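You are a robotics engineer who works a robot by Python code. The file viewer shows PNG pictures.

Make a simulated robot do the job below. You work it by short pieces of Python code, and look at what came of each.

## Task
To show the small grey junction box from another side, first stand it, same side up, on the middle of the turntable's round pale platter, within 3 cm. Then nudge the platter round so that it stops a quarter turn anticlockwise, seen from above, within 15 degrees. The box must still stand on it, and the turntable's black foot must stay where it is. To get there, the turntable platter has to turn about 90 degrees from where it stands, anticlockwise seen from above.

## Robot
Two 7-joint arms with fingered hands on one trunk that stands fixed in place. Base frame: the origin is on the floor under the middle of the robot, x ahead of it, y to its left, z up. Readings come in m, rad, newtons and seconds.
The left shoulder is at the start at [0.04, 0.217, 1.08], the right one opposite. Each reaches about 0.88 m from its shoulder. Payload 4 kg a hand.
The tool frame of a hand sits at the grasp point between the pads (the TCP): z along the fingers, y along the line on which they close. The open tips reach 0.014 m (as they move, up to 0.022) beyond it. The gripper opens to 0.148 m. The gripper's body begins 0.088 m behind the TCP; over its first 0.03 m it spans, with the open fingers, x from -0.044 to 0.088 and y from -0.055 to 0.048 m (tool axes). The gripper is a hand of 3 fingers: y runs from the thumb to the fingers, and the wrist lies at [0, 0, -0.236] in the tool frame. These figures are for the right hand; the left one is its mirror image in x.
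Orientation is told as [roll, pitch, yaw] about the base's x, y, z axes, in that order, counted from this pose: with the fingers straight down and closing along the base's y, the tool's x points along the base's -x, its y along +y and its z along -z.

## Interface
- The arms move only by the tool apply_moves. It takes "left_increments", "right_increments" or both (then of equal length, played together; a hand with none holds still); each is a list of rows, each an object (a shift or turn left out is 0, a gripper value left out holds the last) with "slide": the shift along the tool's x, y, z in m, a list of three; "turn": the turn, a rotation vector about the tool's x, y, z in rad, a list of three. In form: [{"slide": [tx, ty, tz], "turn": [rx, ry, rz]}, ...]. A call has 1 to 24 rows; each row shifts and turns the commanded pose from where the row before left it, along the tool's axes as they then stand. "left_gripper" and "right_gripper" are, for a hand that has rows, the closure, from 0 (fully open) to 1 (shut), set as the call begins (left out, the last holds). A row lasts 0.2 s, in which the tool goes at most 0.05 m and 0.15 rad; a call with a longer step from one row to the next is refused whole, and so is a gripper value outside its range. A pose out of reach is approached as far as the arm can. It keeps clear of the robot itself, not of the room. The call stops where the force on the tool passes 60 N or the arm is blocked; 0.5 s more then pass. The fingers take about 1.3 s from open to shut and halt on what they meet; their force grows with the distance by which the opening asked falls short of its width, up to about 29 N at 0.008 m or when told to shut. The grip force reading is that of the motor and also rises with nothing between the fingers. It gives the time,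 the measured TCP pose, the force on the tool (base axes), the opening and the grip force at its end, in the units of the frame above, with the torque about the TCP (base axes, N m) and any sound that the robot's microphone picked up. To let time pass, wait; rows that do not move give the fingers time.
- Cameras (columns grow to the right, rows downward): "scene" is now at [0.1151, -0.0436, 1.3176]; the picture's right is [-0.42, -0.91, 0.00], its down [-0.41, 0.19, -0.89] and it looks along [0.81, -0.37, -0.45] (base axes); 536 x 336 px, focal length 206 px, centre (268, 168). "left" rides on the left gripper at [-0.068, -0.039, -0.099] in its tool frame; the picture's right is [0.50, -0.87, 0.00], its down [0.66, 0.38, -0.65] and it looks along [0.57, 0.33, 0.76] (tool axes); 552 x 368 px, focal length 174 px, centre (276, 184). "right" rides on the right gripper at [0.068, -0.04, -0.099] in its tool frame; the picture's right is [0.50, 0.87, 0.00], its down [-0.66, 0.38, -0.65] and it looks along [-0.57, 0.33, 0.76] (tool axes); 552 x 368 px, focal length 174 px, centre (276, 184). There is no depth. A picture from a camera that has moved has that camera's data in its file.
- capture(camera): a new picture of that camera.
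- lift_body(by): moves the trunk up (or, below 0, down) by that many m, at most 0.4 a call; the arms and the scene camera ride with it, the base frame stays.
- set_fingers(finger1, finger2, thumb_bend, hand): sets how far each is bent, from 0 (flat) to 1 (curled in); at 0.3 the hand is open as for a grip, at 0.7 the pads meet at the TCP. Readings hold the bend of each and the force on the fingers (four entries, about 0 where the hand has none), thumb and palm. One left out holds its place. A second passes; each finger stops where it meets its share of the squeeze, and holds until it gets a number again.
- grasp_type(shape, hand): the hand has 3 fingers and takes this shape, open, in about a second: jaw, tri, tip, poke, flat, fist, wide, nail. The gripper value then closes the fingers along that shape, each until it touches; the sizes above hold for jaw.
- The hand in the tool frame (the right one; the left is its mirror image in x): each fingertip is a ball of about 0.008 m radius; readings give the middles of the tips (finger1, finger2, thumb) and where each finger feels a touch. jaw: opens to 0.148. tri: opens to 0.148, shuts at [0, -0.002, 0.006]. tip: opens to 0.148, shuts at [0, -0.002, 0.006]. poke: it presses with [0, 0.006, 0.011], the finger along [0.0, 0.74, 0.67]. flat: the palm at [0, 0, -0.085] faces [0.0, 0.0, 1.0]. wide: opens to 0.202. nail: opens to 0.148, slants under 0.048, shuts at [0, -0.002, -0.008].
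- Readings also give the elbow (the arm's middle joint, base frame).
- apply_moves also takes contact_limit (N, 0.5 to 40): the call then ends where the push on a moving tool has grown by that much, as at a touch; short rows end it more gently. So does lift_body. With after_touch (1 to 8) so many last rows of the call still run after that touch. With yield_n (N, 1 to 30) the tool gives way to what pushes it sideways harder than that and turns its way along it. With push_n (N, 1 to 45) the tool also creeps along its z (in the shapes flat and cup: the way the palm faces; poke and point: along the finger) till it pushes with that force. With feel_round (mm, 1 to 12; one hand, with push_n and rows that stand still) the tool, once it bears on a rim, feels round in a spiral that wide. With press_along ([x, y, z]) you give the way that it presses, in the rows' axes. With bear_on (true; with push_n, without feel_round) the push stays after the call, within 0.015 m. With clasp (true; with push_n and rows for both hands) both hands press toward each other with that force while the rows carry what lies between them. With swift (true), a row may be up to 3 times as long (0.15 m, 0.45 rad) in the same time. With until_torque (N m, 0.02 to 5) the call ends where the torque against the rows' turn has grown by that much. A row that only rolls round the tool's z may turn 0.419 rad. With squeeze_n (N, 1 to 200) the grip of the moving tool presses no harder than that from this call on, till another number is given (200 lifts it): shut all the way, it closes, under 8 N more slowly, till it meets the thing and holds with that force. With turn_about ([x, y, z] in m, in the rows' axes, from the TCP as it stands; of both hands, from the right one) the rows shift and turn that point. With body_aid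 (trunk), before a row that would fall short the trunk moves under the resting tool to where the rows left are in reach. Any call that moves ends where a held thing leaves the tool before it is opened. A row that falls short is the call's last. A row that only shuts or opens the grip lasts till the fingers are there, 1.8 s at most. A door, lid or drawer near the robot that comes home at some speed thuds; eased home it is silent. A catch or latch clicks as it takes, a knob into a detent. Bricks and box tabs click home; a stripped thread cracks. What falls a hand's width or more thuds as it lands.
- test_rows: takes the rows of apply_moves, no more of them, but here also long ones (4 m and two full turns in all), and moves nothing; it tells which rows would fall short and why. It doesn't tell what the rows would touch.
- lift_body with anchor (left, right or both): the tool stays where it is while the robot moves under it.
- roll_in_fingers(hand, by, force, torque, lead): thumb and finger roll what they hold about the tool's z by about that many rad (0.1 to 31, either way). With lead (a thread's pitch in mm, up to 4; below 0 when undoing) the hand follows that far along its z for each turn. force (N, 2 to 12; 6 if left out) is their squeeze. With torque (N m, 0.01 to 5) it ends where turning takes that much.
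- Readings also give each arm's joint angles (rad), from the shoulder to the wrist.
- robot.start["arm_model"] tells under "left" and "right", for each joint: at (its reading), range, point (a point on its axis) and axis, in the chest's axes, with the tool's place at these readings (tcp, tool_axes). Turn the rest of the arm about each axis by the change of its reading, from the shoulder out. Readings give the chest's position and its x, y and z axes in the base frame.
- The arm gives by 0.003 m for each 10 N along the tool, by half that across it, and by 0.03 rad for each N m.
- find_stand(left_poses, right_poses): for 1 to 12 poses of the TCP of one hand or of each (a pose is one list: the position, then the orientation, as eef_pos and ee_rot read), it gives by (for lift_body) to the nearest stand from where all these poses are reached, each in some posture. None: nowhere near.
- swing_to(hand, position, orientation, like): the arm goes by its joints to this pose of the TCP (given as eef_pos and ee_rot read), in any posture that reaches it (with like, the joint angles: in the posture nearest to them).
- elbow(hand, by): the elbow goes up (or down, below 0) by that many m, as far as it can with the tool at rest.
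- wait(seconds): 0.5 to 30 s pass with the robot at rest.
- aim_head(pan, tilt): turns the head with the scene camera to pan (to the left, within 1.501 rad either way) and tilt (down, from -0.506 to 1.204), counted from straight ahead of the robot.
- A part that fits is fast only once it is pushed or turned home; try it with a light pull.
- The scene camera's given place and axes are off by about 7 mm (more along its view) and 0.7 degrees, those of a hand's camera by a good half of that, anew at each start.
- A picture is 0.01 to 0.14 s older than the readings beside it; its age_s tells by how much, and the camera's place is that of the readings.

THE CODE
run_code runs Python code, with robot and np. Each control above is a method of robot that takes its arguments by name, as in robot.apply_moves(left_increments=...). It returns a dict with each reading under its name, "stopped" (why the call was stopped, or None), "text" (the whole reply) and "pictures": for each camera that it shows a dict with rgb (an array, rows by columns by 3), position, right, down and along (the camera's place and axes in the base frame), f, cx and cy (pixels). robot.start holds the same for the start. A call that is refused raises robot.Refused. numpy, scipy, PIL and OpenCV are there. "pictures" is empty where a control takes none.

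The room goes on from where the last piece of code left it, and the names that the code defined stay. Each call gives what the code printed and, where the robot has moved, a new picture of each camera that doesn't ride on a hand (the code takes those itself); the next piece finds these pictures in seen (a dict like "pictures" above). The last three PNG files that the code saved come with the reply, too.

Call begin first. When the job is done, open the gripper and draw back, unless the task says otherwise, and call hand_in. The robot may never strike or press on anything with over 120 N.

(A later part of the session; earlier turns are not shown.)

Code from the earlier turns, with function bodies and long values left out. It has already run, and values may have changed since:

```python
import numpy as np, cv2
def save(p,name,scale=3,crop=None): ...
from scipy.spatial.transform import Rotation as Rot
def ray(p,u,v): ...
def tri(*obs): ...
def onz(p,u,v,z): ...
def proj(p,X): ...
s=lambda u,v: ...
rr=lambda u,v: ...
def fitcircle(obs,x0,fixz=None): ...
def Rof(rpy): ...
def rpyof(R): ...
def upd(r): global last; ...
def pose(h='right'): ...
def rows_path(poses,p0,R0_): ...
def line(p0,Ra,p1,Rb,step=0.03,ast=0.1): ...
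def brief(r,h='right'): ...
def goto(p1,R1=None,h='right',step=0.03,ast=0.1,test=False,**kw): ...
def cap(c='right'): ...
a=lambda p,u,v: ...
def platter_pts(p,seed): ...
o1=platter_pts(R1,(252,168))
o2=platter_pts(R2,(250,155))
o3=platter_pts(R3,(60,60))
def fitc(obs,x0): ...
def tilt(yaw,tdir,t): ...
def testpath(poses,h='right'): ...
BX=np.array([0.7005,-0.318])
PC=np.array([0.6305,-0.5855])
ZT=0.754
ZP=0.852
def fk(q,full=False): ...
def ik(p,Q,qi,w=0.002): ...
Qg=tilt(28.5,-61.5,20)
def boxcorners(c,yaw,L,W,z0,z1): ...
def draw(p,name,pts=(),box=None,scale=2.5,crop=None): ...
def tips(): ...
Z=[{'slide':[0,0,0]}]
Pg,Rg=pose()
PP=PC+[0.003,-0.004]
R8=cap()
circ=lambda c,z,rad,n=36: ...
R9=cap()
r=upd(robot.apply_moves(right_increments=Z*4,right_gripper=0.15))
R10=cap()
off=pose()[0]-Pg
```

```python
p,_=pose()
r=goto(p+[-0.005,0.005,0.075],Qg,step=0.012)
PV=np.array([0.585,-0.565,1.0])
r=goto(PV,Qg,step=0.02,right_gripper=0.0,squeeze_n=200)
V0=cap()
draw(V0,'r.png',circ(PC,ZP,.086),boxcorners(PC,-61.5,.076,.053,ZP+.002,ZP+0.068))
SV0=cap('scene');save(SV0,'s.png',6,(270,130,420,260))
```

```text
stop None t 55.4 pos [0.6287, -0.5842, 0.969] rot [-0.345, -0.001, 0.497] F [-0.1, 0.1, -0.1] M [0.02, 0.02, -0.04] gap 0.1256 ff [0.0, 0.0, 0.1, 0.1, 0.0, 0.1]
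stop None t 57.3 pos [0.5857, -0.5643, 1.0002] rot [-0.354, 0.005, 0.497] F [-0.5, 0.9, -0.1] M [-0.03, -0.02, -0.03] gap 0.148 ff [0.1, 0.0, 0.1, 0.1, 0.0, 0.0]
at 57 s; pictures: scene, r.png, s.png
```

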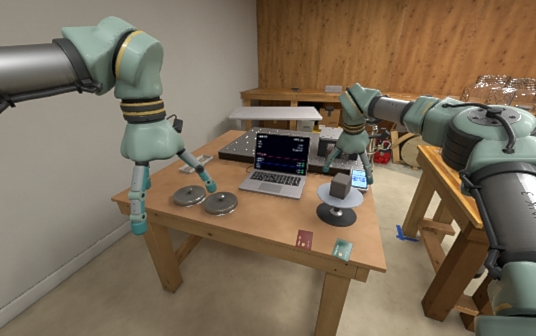

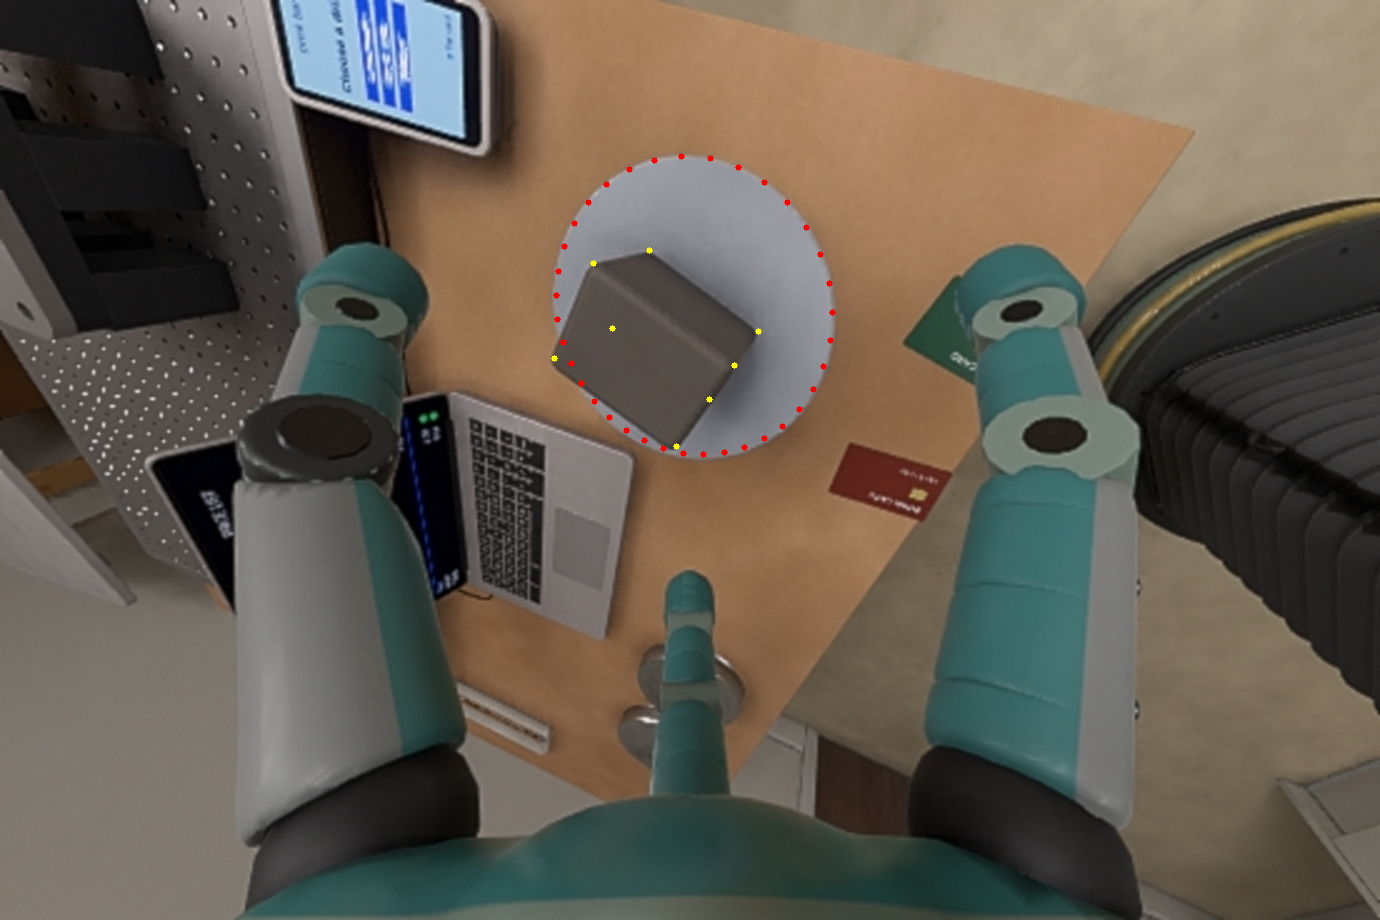

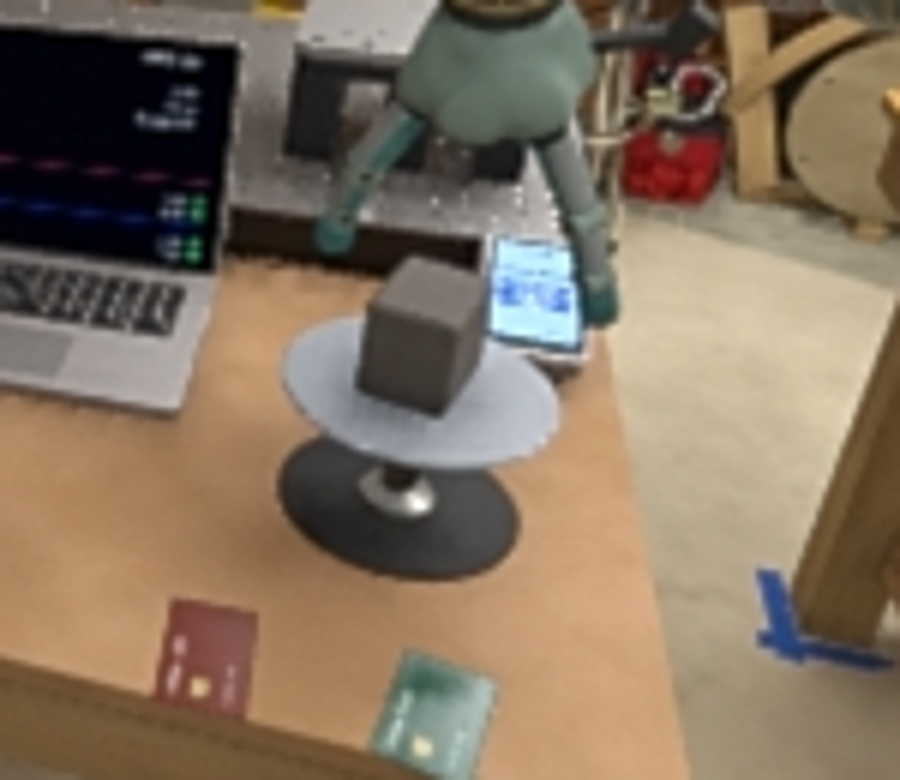

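```python
r=goto([0.53,-0.50,1.0],Qg,step=0.02)
r=upd(robot.grasp_type(shape='poke',hand='right'));brief(r);print(r['right_fingertips'],r['right_bend'])
draw(cap(),'r.png',tips())
draw(cap('scene'),'s.png',tips(),None,6,(270,80,420,240))
```

```text
stop None t 58.7 pos [0.5294, -0.4999, 0.9984] rot [-0.347, -0.001, 0.497] F [0.4, 0.3, 1.1] M [0.0, 0.01, 0.01] gap 0.148 ff [0.0, 0.0, 0.1, 0.0, 0.0, 0.0]
stop None t 60.3 pos [0.5298, -0.4998, 0.9983] rot [-0.347, -0.003, 0.5] F [-0.8, -0.2, -0.5] M [-0.02, -0.01, -0.02] gap 0.0 ff [0.1, 0.1, 0.0, 0.1, 0.0, 0.0]
[[0.0153, 0.0082, -0.03], [-0.0146, 0.0081, -0.0296], [0.0001, 0.0023, 0.0045]] [0.78, 0.78, 0.91]
at 60 s; pictures: scene, r.png, s.png
```

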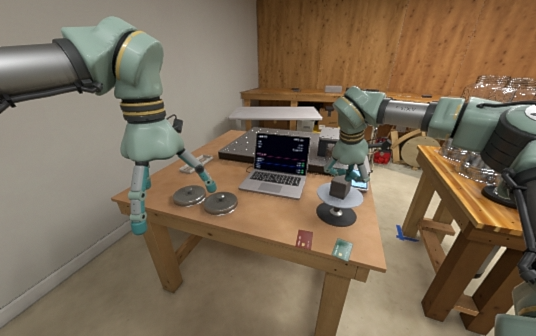

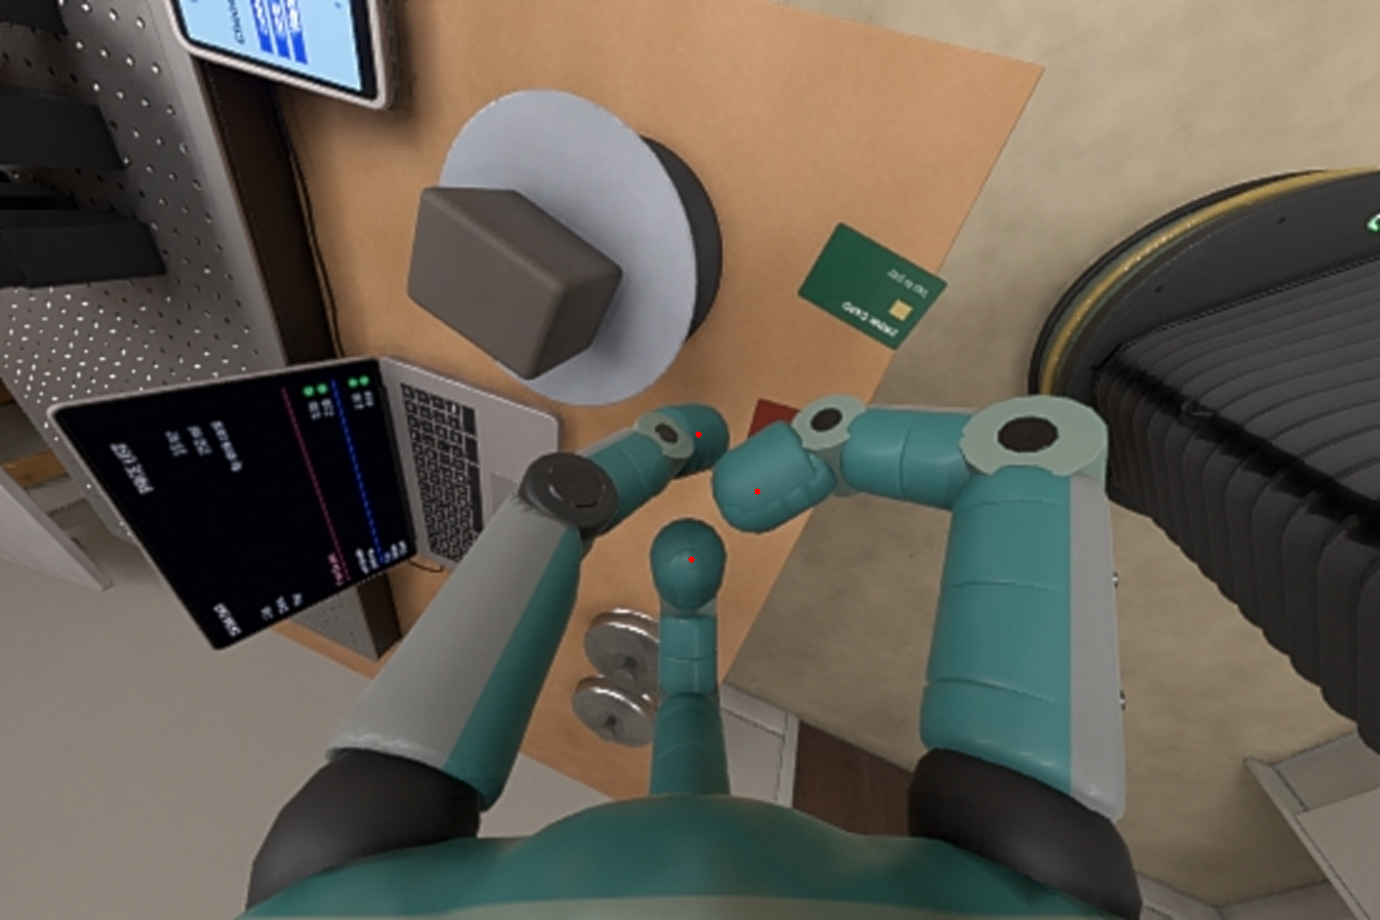

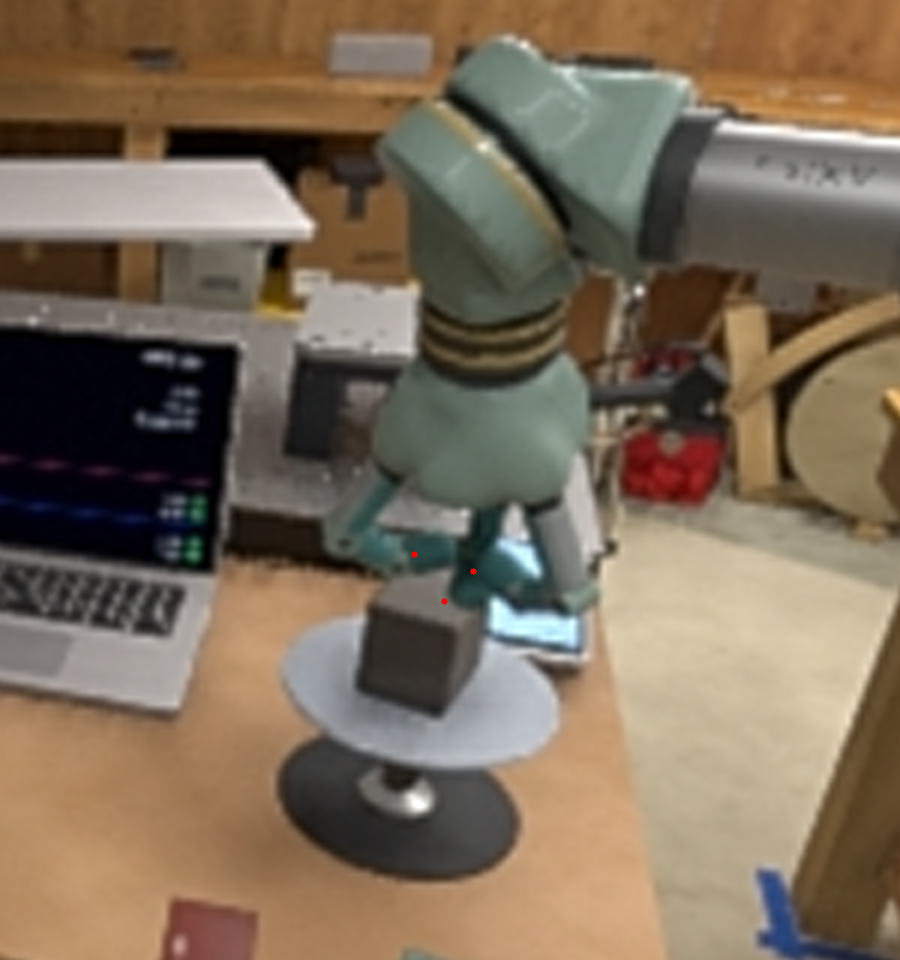

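```python
r=upd(robot.grasp_type(shape='jaw',hand='right'));print(r['right_fingertips'])
T2=np.array(r['right_fingertips'][1])
RC=0.070
def arcpose(th,ztip,rc=None):
    rc=RC if rc is None else rc
    Q=Rof([0,0,np.radians(th+150+5)])
    tip=np.array([PC[0]+rc*np.cos(np.radians(th)),PC[1]+rc*np.sin(np.radians(th)),ztip])
    return tip-Q@T2,Q
TH0=118.5
p,Q=arcpose(TH0,0.96);print(p)
testpath([arcpose(TH0,0.98)]+[arcpose(t,0.862) for t in np.arange(TH0,TH0+101,10)]+[arcpose(TH0+90,0.96)])
```

```text
[[0.068, 0.0402, 0.0059], [-0.0699, 0.0404, 0.0058], [0.0001, -0.0802, 0.0066]]
[ 0.55250695 -0.45667954  0.9658    ]
right hand would fall short: row 12, 13 (row 12: the arm is stretched; short by 0.02 m and 0.122 rad; the last pose is in reach with the trunk moved by 0.05 m; with body_aid the robot looks for a place from which the rows are in reach)
right fingertips at the last pose, as now bent (base frame): [[0.43, -0.628, 0.961], [0.569, -0.62, 0.961], [0.506, -0.744, 0.961]]
at 61 s; pictures: scene
```

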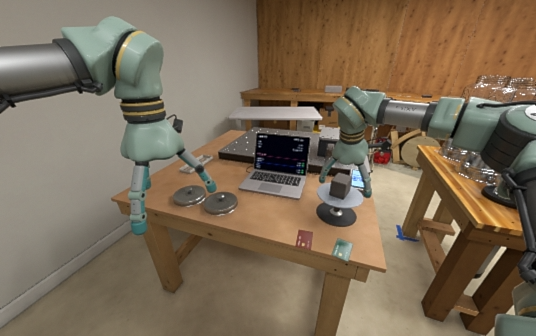

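```python
T2=np.array([-0.0709,0.041,0.006])
TH0=106.
def arcpose(th,ztip,rc=None):
    rc=RC if rc is None else rc
    Q=Rof([0,0,np.radians(-88+(th-TH0)*0.6)])
    tip=np.array([PC[0]+rc*np.cos(np.radians(th)),PC[1]+rc*np.sin(np.radians(th)),ztip])
    return tip-Q@T2,Q
testpath([arcpose(TH0,0.99)]+[arcpose(t,0.862) for t in np.arange(TH0,TH0+111,10)]+[arcpose(TH0+90,0.94)])
r=goto(*arcpose(TH0,0.99),step=0.02,ast=0.12)
print(r['right_joint angles'],np.round(tips(),4))
V1=cap()
draw(V1,'r.png',circ(PC,ZP,.086)+tips(),boxcorners(PC,-61.5,.076,.053,ZP+.002,ZP+0.068))
```

```text
every row is in reach
right fingertips at the last pose, as now bent (base frame): [[0.447, -0.527, 0.941], [0.561, -0.606, 0.941], [0.436, -0.666, 0.941]]
stop None t 65.4 pos [0.5674, -0.4492, 0.9956] rot [-0.001, 0.0, -1.539] F [0.4, 0.1, -0.3] M [-0.04, 0.0, -0.01] gap 0.1478 ff [0.0, 0.0, 0.1, 0.0, 0.0, 0.0]
[2.005, 0.829, -1.888, 1.035, -2.066, 2.135, 2.55] [[ 0.6058 -0.3774  0.9897]
 [ 0.6106 -0.518   0.9899]
 [ 0.4855 -0.4517  0.9897]]
at 65 s; pictures: scene, r.png
```

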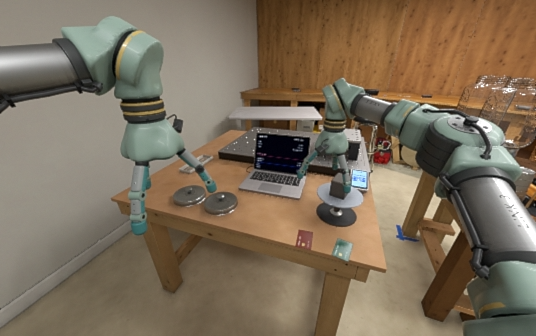

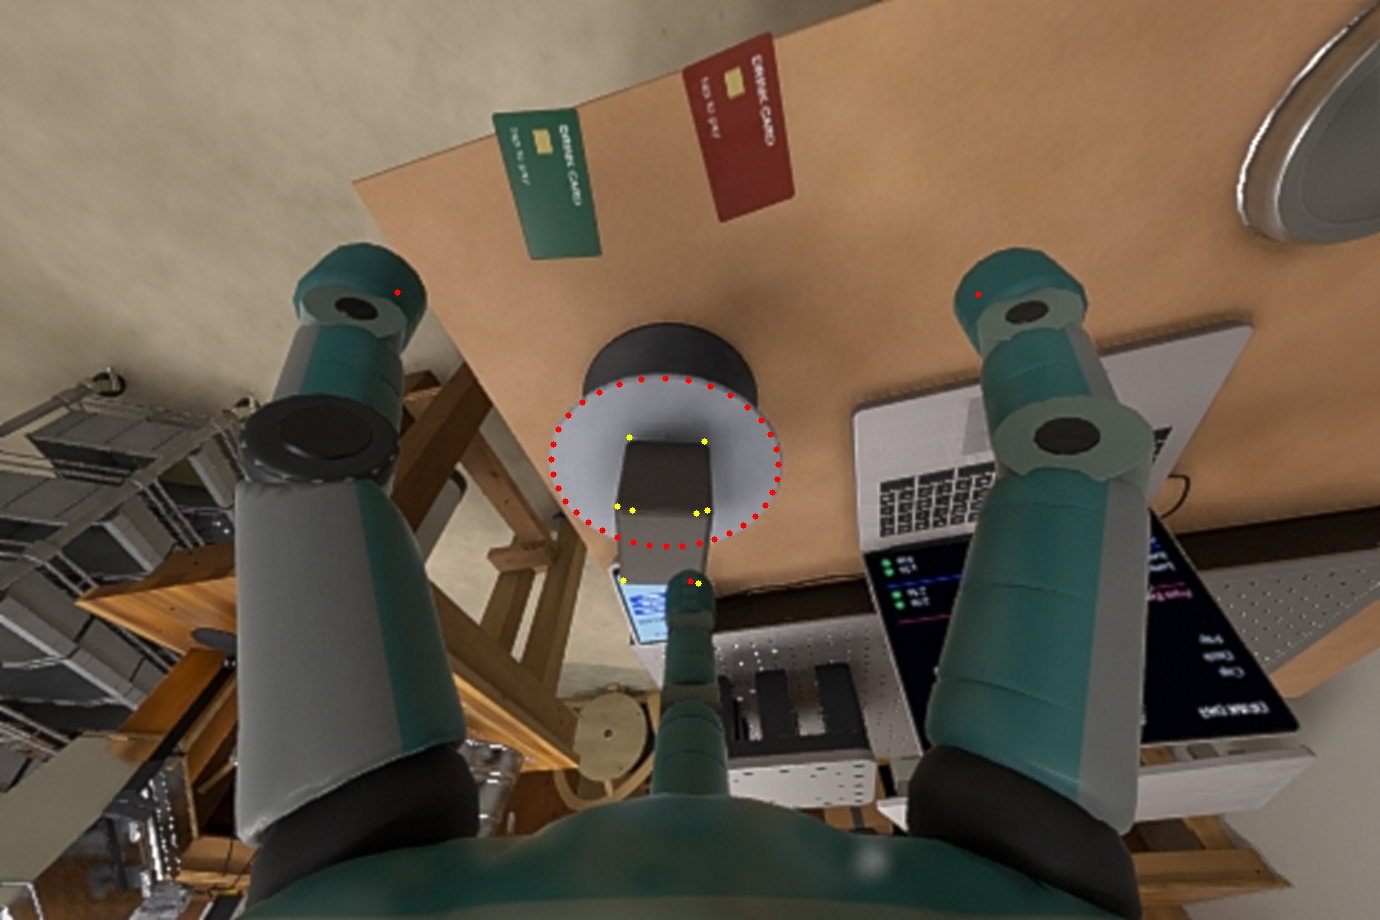

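```python
def filt(obs): return [o for o in obs if abs(np.linalg.norm(onz(*o,0.853)[:2]-PC)-0.086)<0.006]
oV1=filt(platter_pts(V1,(232,185)));oV0=filt(platter_pts(V0,(300,95)));o10=filt(platter_pts(R10,(310,70)))
print(fitc(filt(o1+o2+o3)+oV0+oV1+o10,[.63,-.585,.853,.086]),fitc(oV0+oV1+o10,[.63,-.585,.853,.086]))
r=goto(*arcpose(TH0,0.93),step=0.015)
r=goto(*arcpose(TH0,0.876),step=0.005,contact_limit=2)
print(np.round(tips(),4))
V2=cap()
draw(V2,'r.png',circ(PC,ZP,.086)+tips(),boxcorners(PC,-61.5,.076,.053,ZP+.002,ZP+0.068))
save(cap('scene'),'s.png',6,(270,130,420,260))
```

```text
(array([ 0.6309, -0.5853,  0.8517,  0.0859]), np.float64(0.0005)) (array([ 0.6308, -0.5852,  0.8514,  0.0857]), np.float64(0.0004))
stop None t 66.8 pos [0.567, -0.4508, 0.937] rot [0.001, 0.0, -1.537] F [0.1, 0.4, -0.4] M [0.04, -0.01, 0.01] gap 0.1478 ff [0.0, 0.0, 0.1, 0.1, 0.0, 0.0]
stop None t 69.8 pos [0.5685, -0.447, 0.8825] rot [0.001, 0.0, -1.537] F [0.1, 0.3, 0.5] M [-0.04, -0.01, 0.02] gap 0.1478 ff [0.0, 0.0, 0.0, 0.1, 0.0, 0.1]
[[ 0.6068 -0.3752  0.8766]
 [ 0.6119 -0.5157  0.8768]
 [ 0.4866 -0.4497  0.8764]]
at 70 s; pictures: scene, r.png, s.png
```

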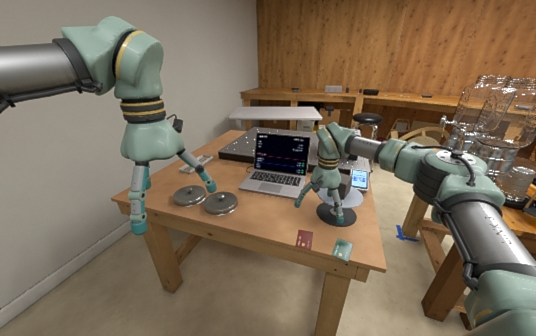

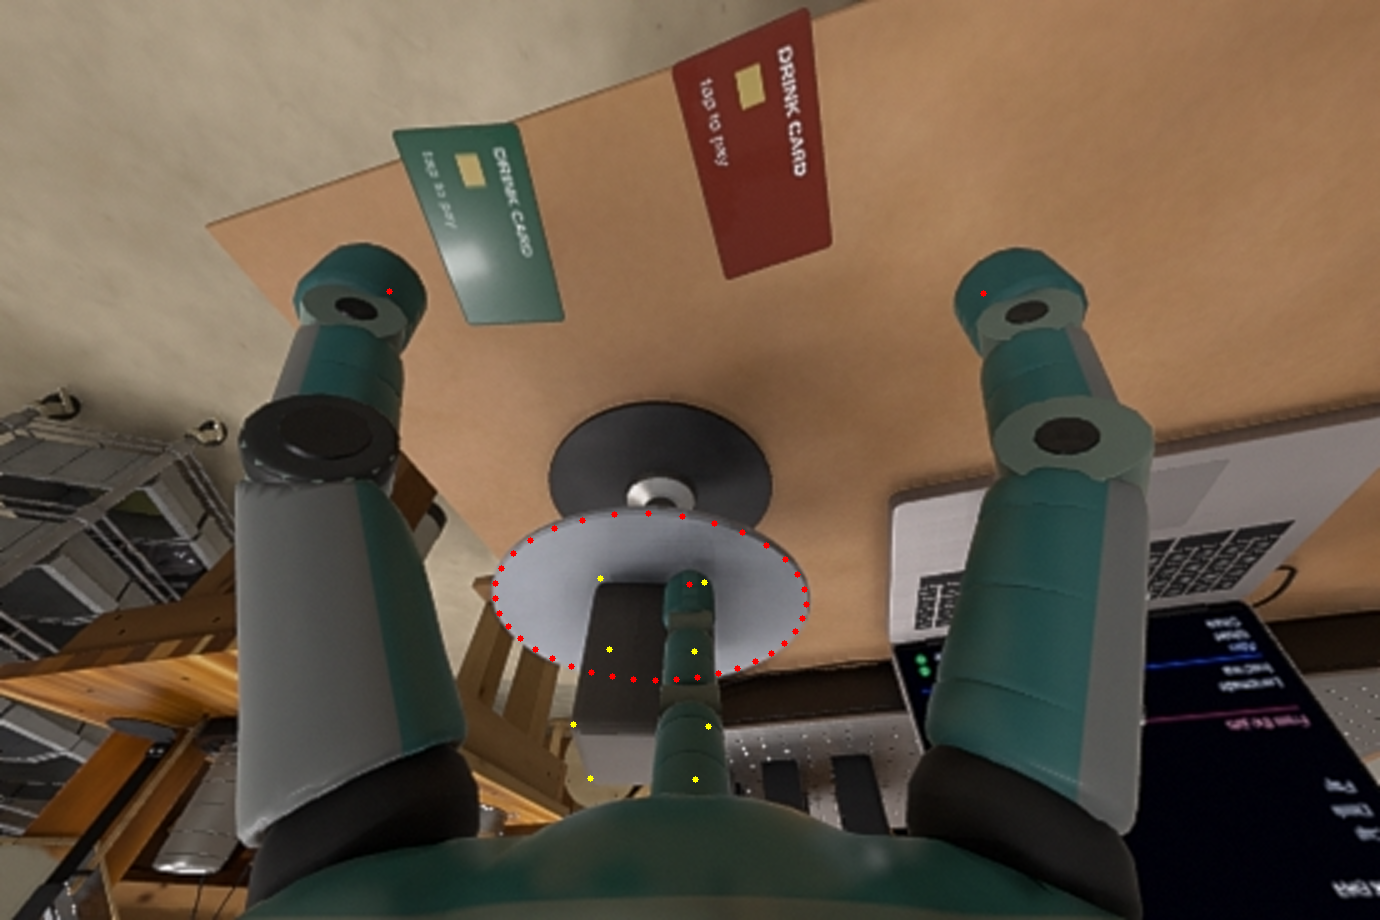

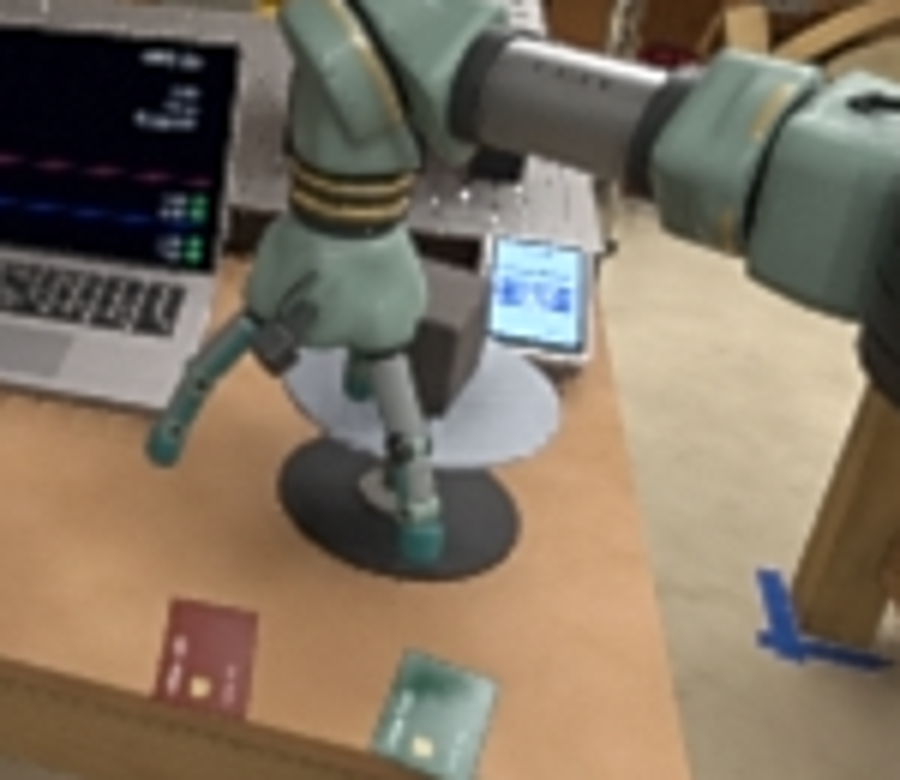

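```python
PC=np.array([0.6308,-0.5853])
r=goto(*arcpose(TH0,0.868),step=0.002,contact_limit=1.5)
r=goto(*arcpose(TH0,0.855),step=0.0007,contact_limit=1.5)
r=upd(robot.wait(seconds=0.6));print(r['right_eef_pos'],r['right_mean force'],r.get('right_touch'),r['right_finger forces'],r['right_fingertips'])
def tipang():
    t=tips()[1];d=t[:2]-PC;return round(np.degrees(np.arctan2(d[1],d[0]))%360,1),round(np.linalg.norm(d),4),round(t[2],4)
print(tipang())
V3=cap()
draw(V3,'r.png',circ(PC,ZP,.086)+tips(),boxcorners(PC,-61.5,.076,.053,ZP+.002,ZP+0.068),5,(180,140,380,330))
```

```text
stop None t 71.2 pos [0.568, -0.4475, 0.8748] rot [0.001, 0.0, -1.537] F [-0.5, 0.3, 0.1] M [-0.03, -0.02, 0.01] gap 0.1478 ff [0.1, 0.0, 0.0, 0.0, 0.0, 0.1]
stop stopped in row 17 (right hand): the force on the tool changed by as much as was asked; the commanded pose now lies on the row's line, as far along as the tool got t 75.2 pos [0.5683, -0.4494, 0.8636] rot [0.004, -0.005, -1.535] F [-0.6, 0.0, 1.4] M [-0.06, -0.1, 0.0] gap 0.1479 ff [0.0, 1.1, 0.0, 0.0, 0.0, 0.0]
[0.5683, -0.4496, 0.8636] [-0.17, -0.11, 0.72] [None, [-0.0711, 0.0406, 0.0119], None] [0.1, 0.9, 0.0, 0.0, 0.0, 0.0] [[0.0705, 0.0407, 0.0059], [-0.0714, 0.0408, 0.0064], [0.0001, -0.0819, 0.006]]
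(np.float64(106.4), np.float64(0.0685), np.float64(0.8577))
at 76 s; pictures: scene, r.png
```

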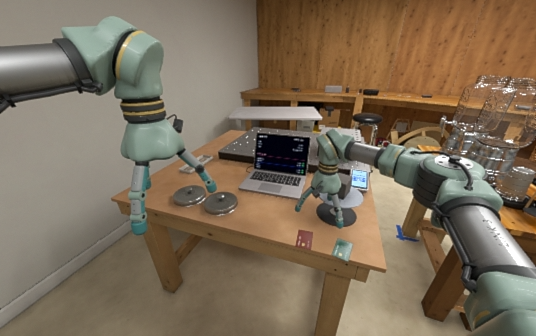

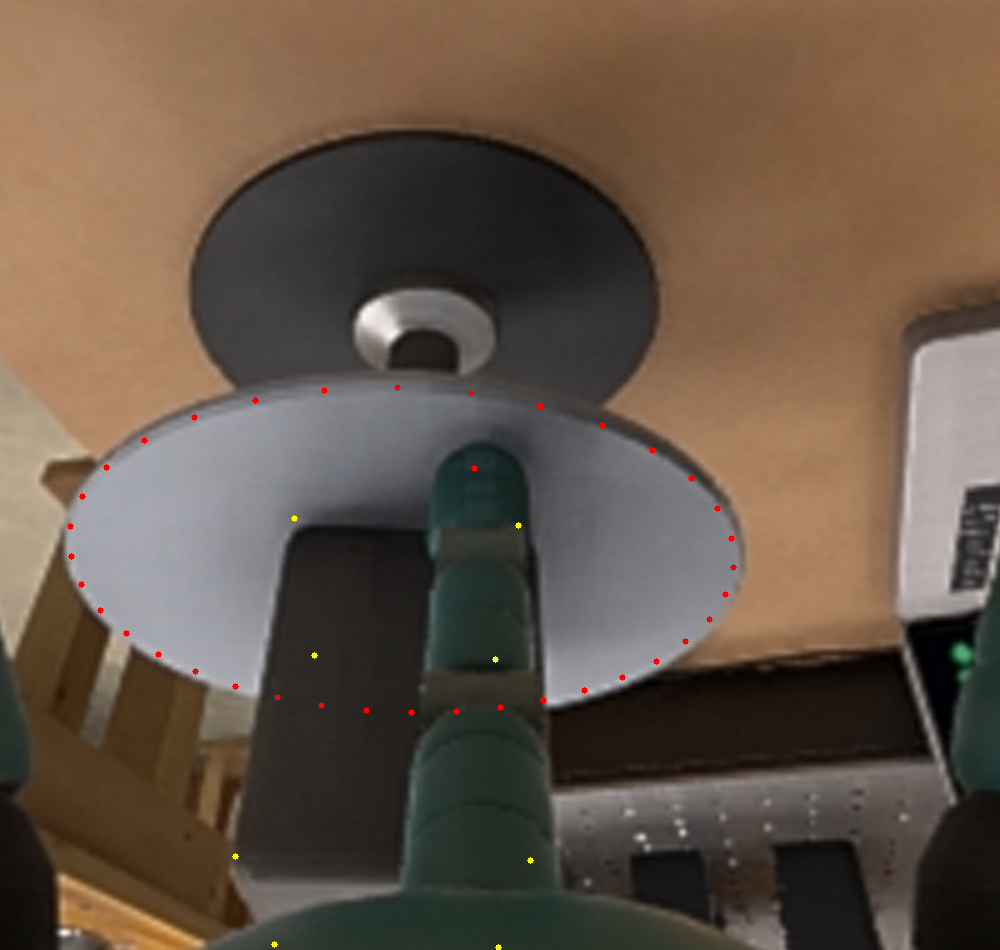

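```python
def arc(dth,n,push=2.0,rc=0.0685):
    p0,Ra=pose();th,rad,z=tipang()
    t0=p0+Ra@T2
    poses=[]
    for i in range(1,n+1):
        f=i/n;a=np.radians(th+dth*f);rr_=rad+(rc-rad)*f*0.5
        Q=Rot.from_euler('z',np.radians(dth*f*0.6)).as_matrix()@Ra
        tip=np.array([PC[0]+rr_*np.cos(a),PC[1]+rr_*np.sin(a),t0[2]])
        poses.append((tip-Q@T2,Q))
    rows=Z*2+rows_path(poses,p0,Ra)+Z*2
    r=upd(robot.apply_moves(right_increments=rows,push_n=push));brief(r)
    print(r.get('right_mean force'),r.get('right_touch'),tipang());return r
r=arc(30,20)
V4=cap()
draw(V4,'r.png',circ(PC,ZP,.086)+tips(),boxcorners(PC,-61.5+30,.076,.053,ZP,ZP+0.068),5,(180,140,380,330))
save(cap('scene'),'s.png',6,(270,130,420,260))
```

```text
stop None t 80.7 pos [0.5189, -0.4847, 0.865] rot [0.004, -0.008, -1.218] F [0.2, 0.7, 1.5] M [-0.08, -0.1, 0.03] gap 0.1478 ff [0.0, 1.6, 0.0, 0.0, 0.1, 0.1]
[0.08, 0.15, 1.94] [None, [-0.0709, 0.0409, 0.0129], None] (np.float64(135.7), np.float64(0.0683), np.float64(0.8593))
at 81 s; pictures: scene, r.png, s.png
```

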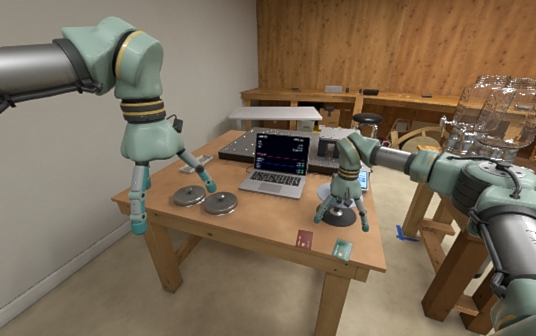

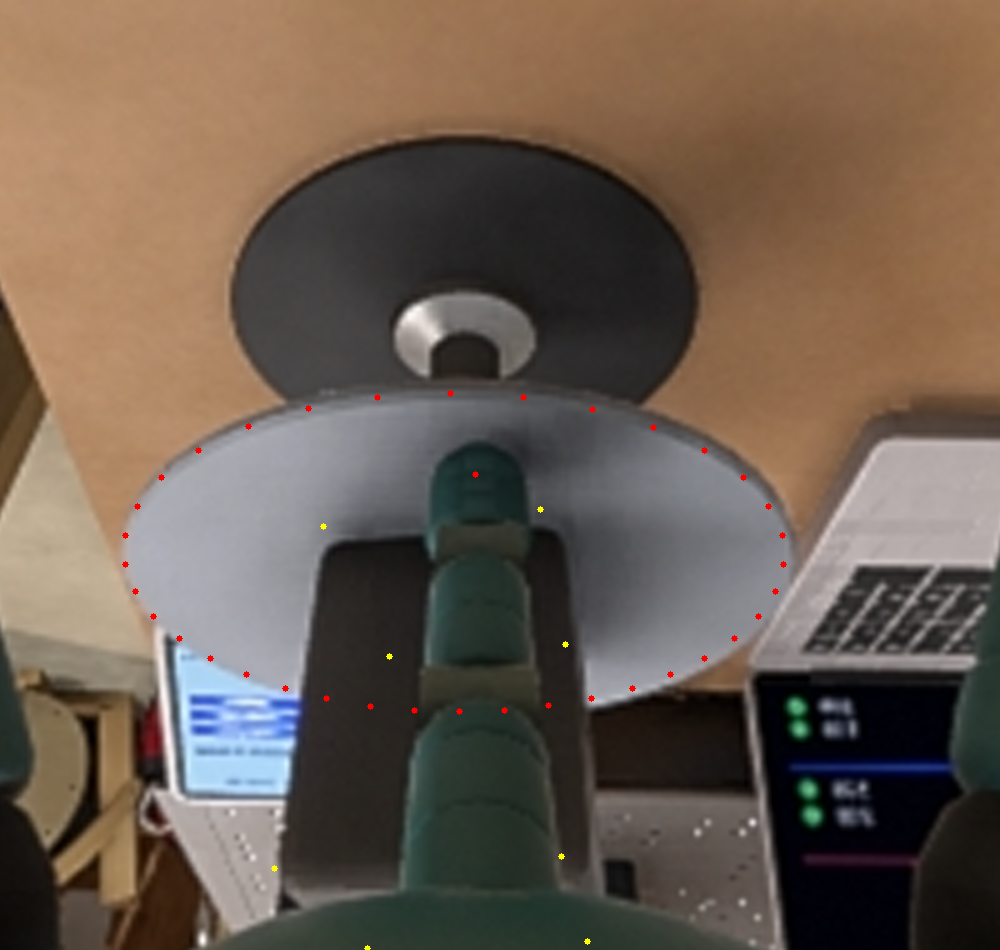

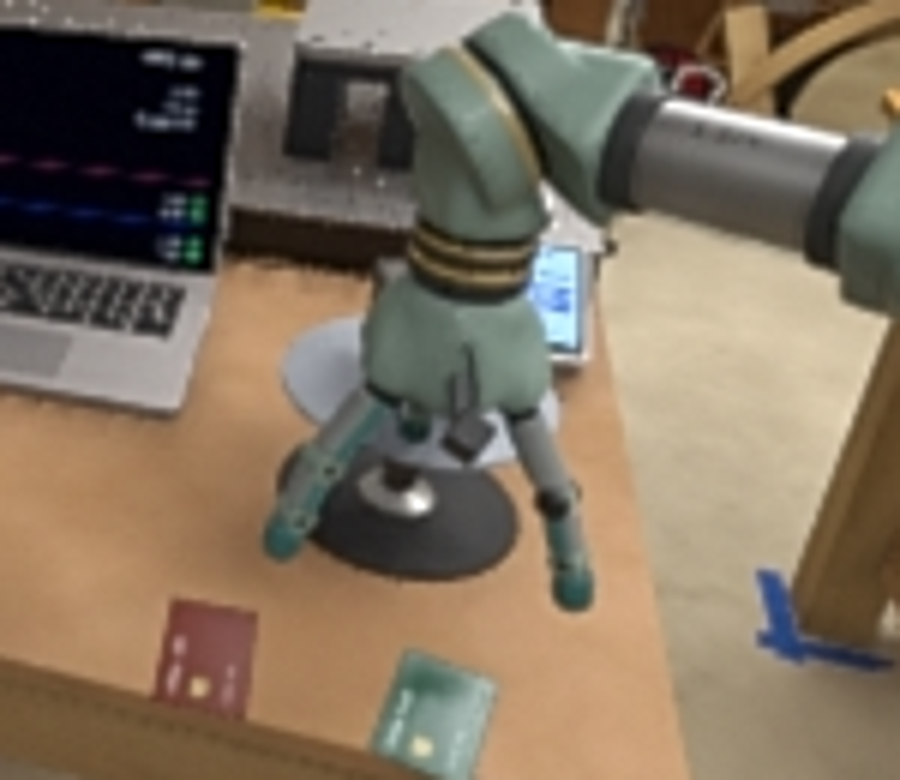

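```python
r=arc(30,20)
V5=cap()
draw(V5,'r1.png',circ(PC,ZP,.086)+tips(),boxcorners(PC,-61.5+tipang()[0]-106.4,.076,.053,ZP,ZP+0.068),5,(180,140,380,330))
if not r['stopped']:
    r=arc(196.4-tipang()[0],20)
    V6=cap()
    draw(V6,'r2.png',circ(PC,ZP,.086)+tips(),boxcorners(PC,-61.5+90,.076,.053,ZP,ZP+0.068),5,(180,140,380,330))
save(cap('scene'),'s.png',6,(270,130,420,260))
```

```text
stop None t 85.9 pos [0.49, -0.5384, 0.8641] rot [0.008, -0.006, -0.905] F [0.0, -0.1, 0.4] M [-0.03, -0.07, 0.01] gap 0.1473 ff [0.1, 1.2, 0.0, 0.1, 0.1, 0.0]
[0.21, -0.26, 1.65] [None, [-0.0715, 0.0398, 0.0128], None] (np.float64(166.1), np.float64(0.0665), np.float64(0.8585))
stop None t 90.8 pos [0.4829, -0.5991, 0.8634] rot [0.014, -0.006, -0.593] F [0.2, 0.1, 1.9] M [-0.01, -0.15, 0.02] gap 0.1473 ff [0.0, 2.0, 0.0, 0.0, 0.1, 0.0]
[0.01, -0.17, 1.89] [None, [-0.071, 0.0411, 0.0113], None] (np.float64(196.8), np.float64(0.0687), np.float64(0.858))
at 91 s; pictures: scene, r1.png, r2.png, s.png
```

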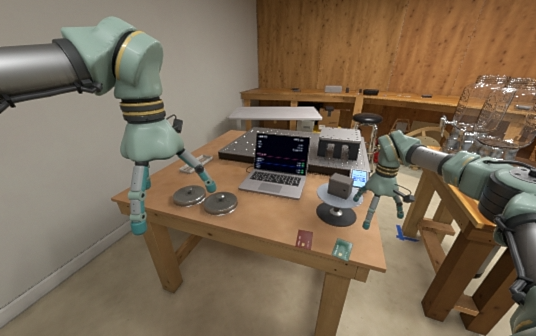

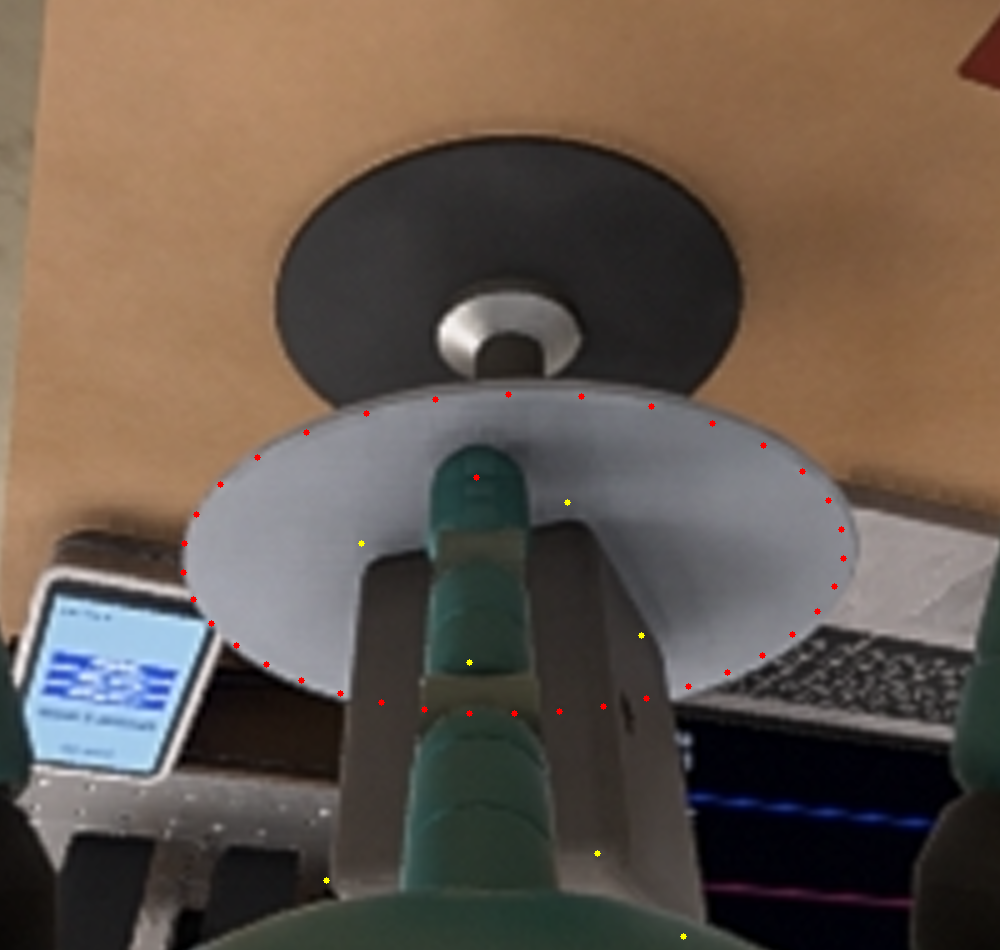

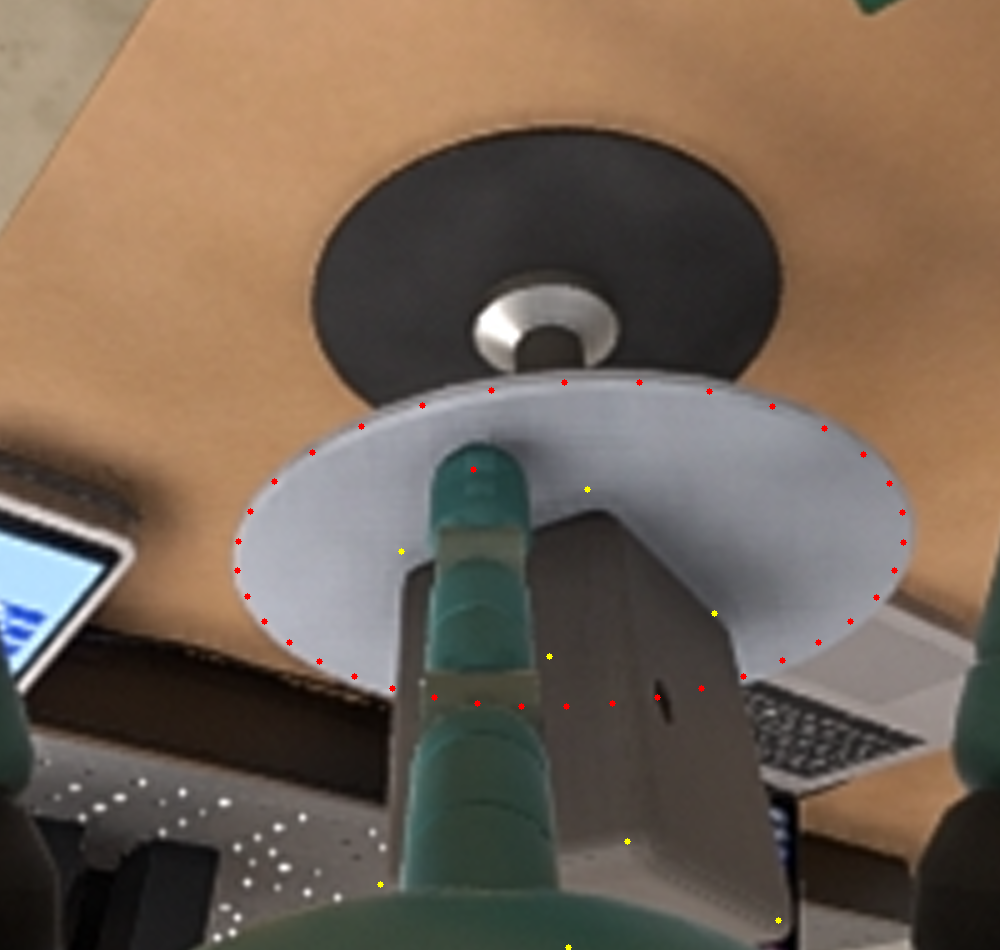

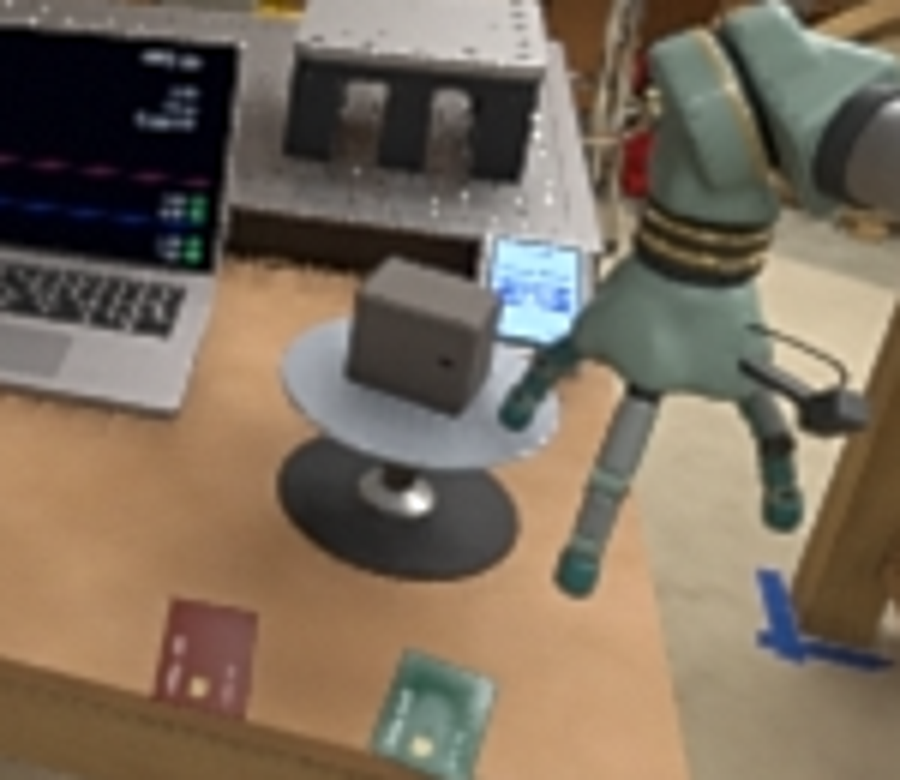

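```python
r=upd(robot.wait(seconds=1))
p,Q=pose()
r=goto(p+[0,0,0.008],Q,step=0.001)
r=goto(p+[-0.015,0.0,0.06],Q,step=0.01)
r=goto(p+[-0.015,0.03,0.15],Q,step=0.02)
r=goto(PV,Qg,step=0.02)
V7=cap()
draw(V7,'r.png',circ(PC,ZP,.086),boxcorners(PC,28.5,.076,.053,ZP+.002,ZP+0.068),6,(200,50,360,200))
draw(V0,'r0.png',circ(PC,ZP,.086),boxcorners(PC,-61.5,.076,.053,ZP+.002,ZP+0.068),6,(200,50,360,200))
SV1=cap('scene');save(SV1,'s.png',6,(270,130,420,260))
```

```text
stop None t 94.0 pos [0.4835, -0.5992, 0.8704] rot [0.006, 0.003, -0.592] F [1.1, -0.1, -0.1] M [0.01, 0.02, 0.0] gap 0.1481 ff [0.0, 0.0, 0.0, 0.0, 0.0, 0.0]
stop None t 95.5 pos [0.4673, -0.6, 0.9237] rot [0.02, -0.016, -0.59] F [-0.5, -0.2, 0.0] M [-0.01, 0.03, -0.02] gap 0.1481 ff [0.0, 0.1, 0.0, 0.0, 0.0, 0.0]
stop None t 97.0 pos [0.4677, -0.5677, 1.0139] rot [0.008, -0.008, -0.591] F [-0.6, 0.3, -0.7] M [-0.02, 0.0, -0.03] gap 0.1481 ff [0.0, 0.2, 0.1, 0.0, 0.1, 0.0]
stop None t 99.9 pos [0.5849, -0.5652, 1.0009] rot [-0.346, 0.003, 0.498] F [-0.5, 0.5, 0.4] M [-0.03, -0.02, -0.01] gap 0.1481 ff [0.0, 0.0, 0.0, 0.0, 0.0, 0.0]
at 100 s; pictures: scene, r.png, r0.png, s.png
```

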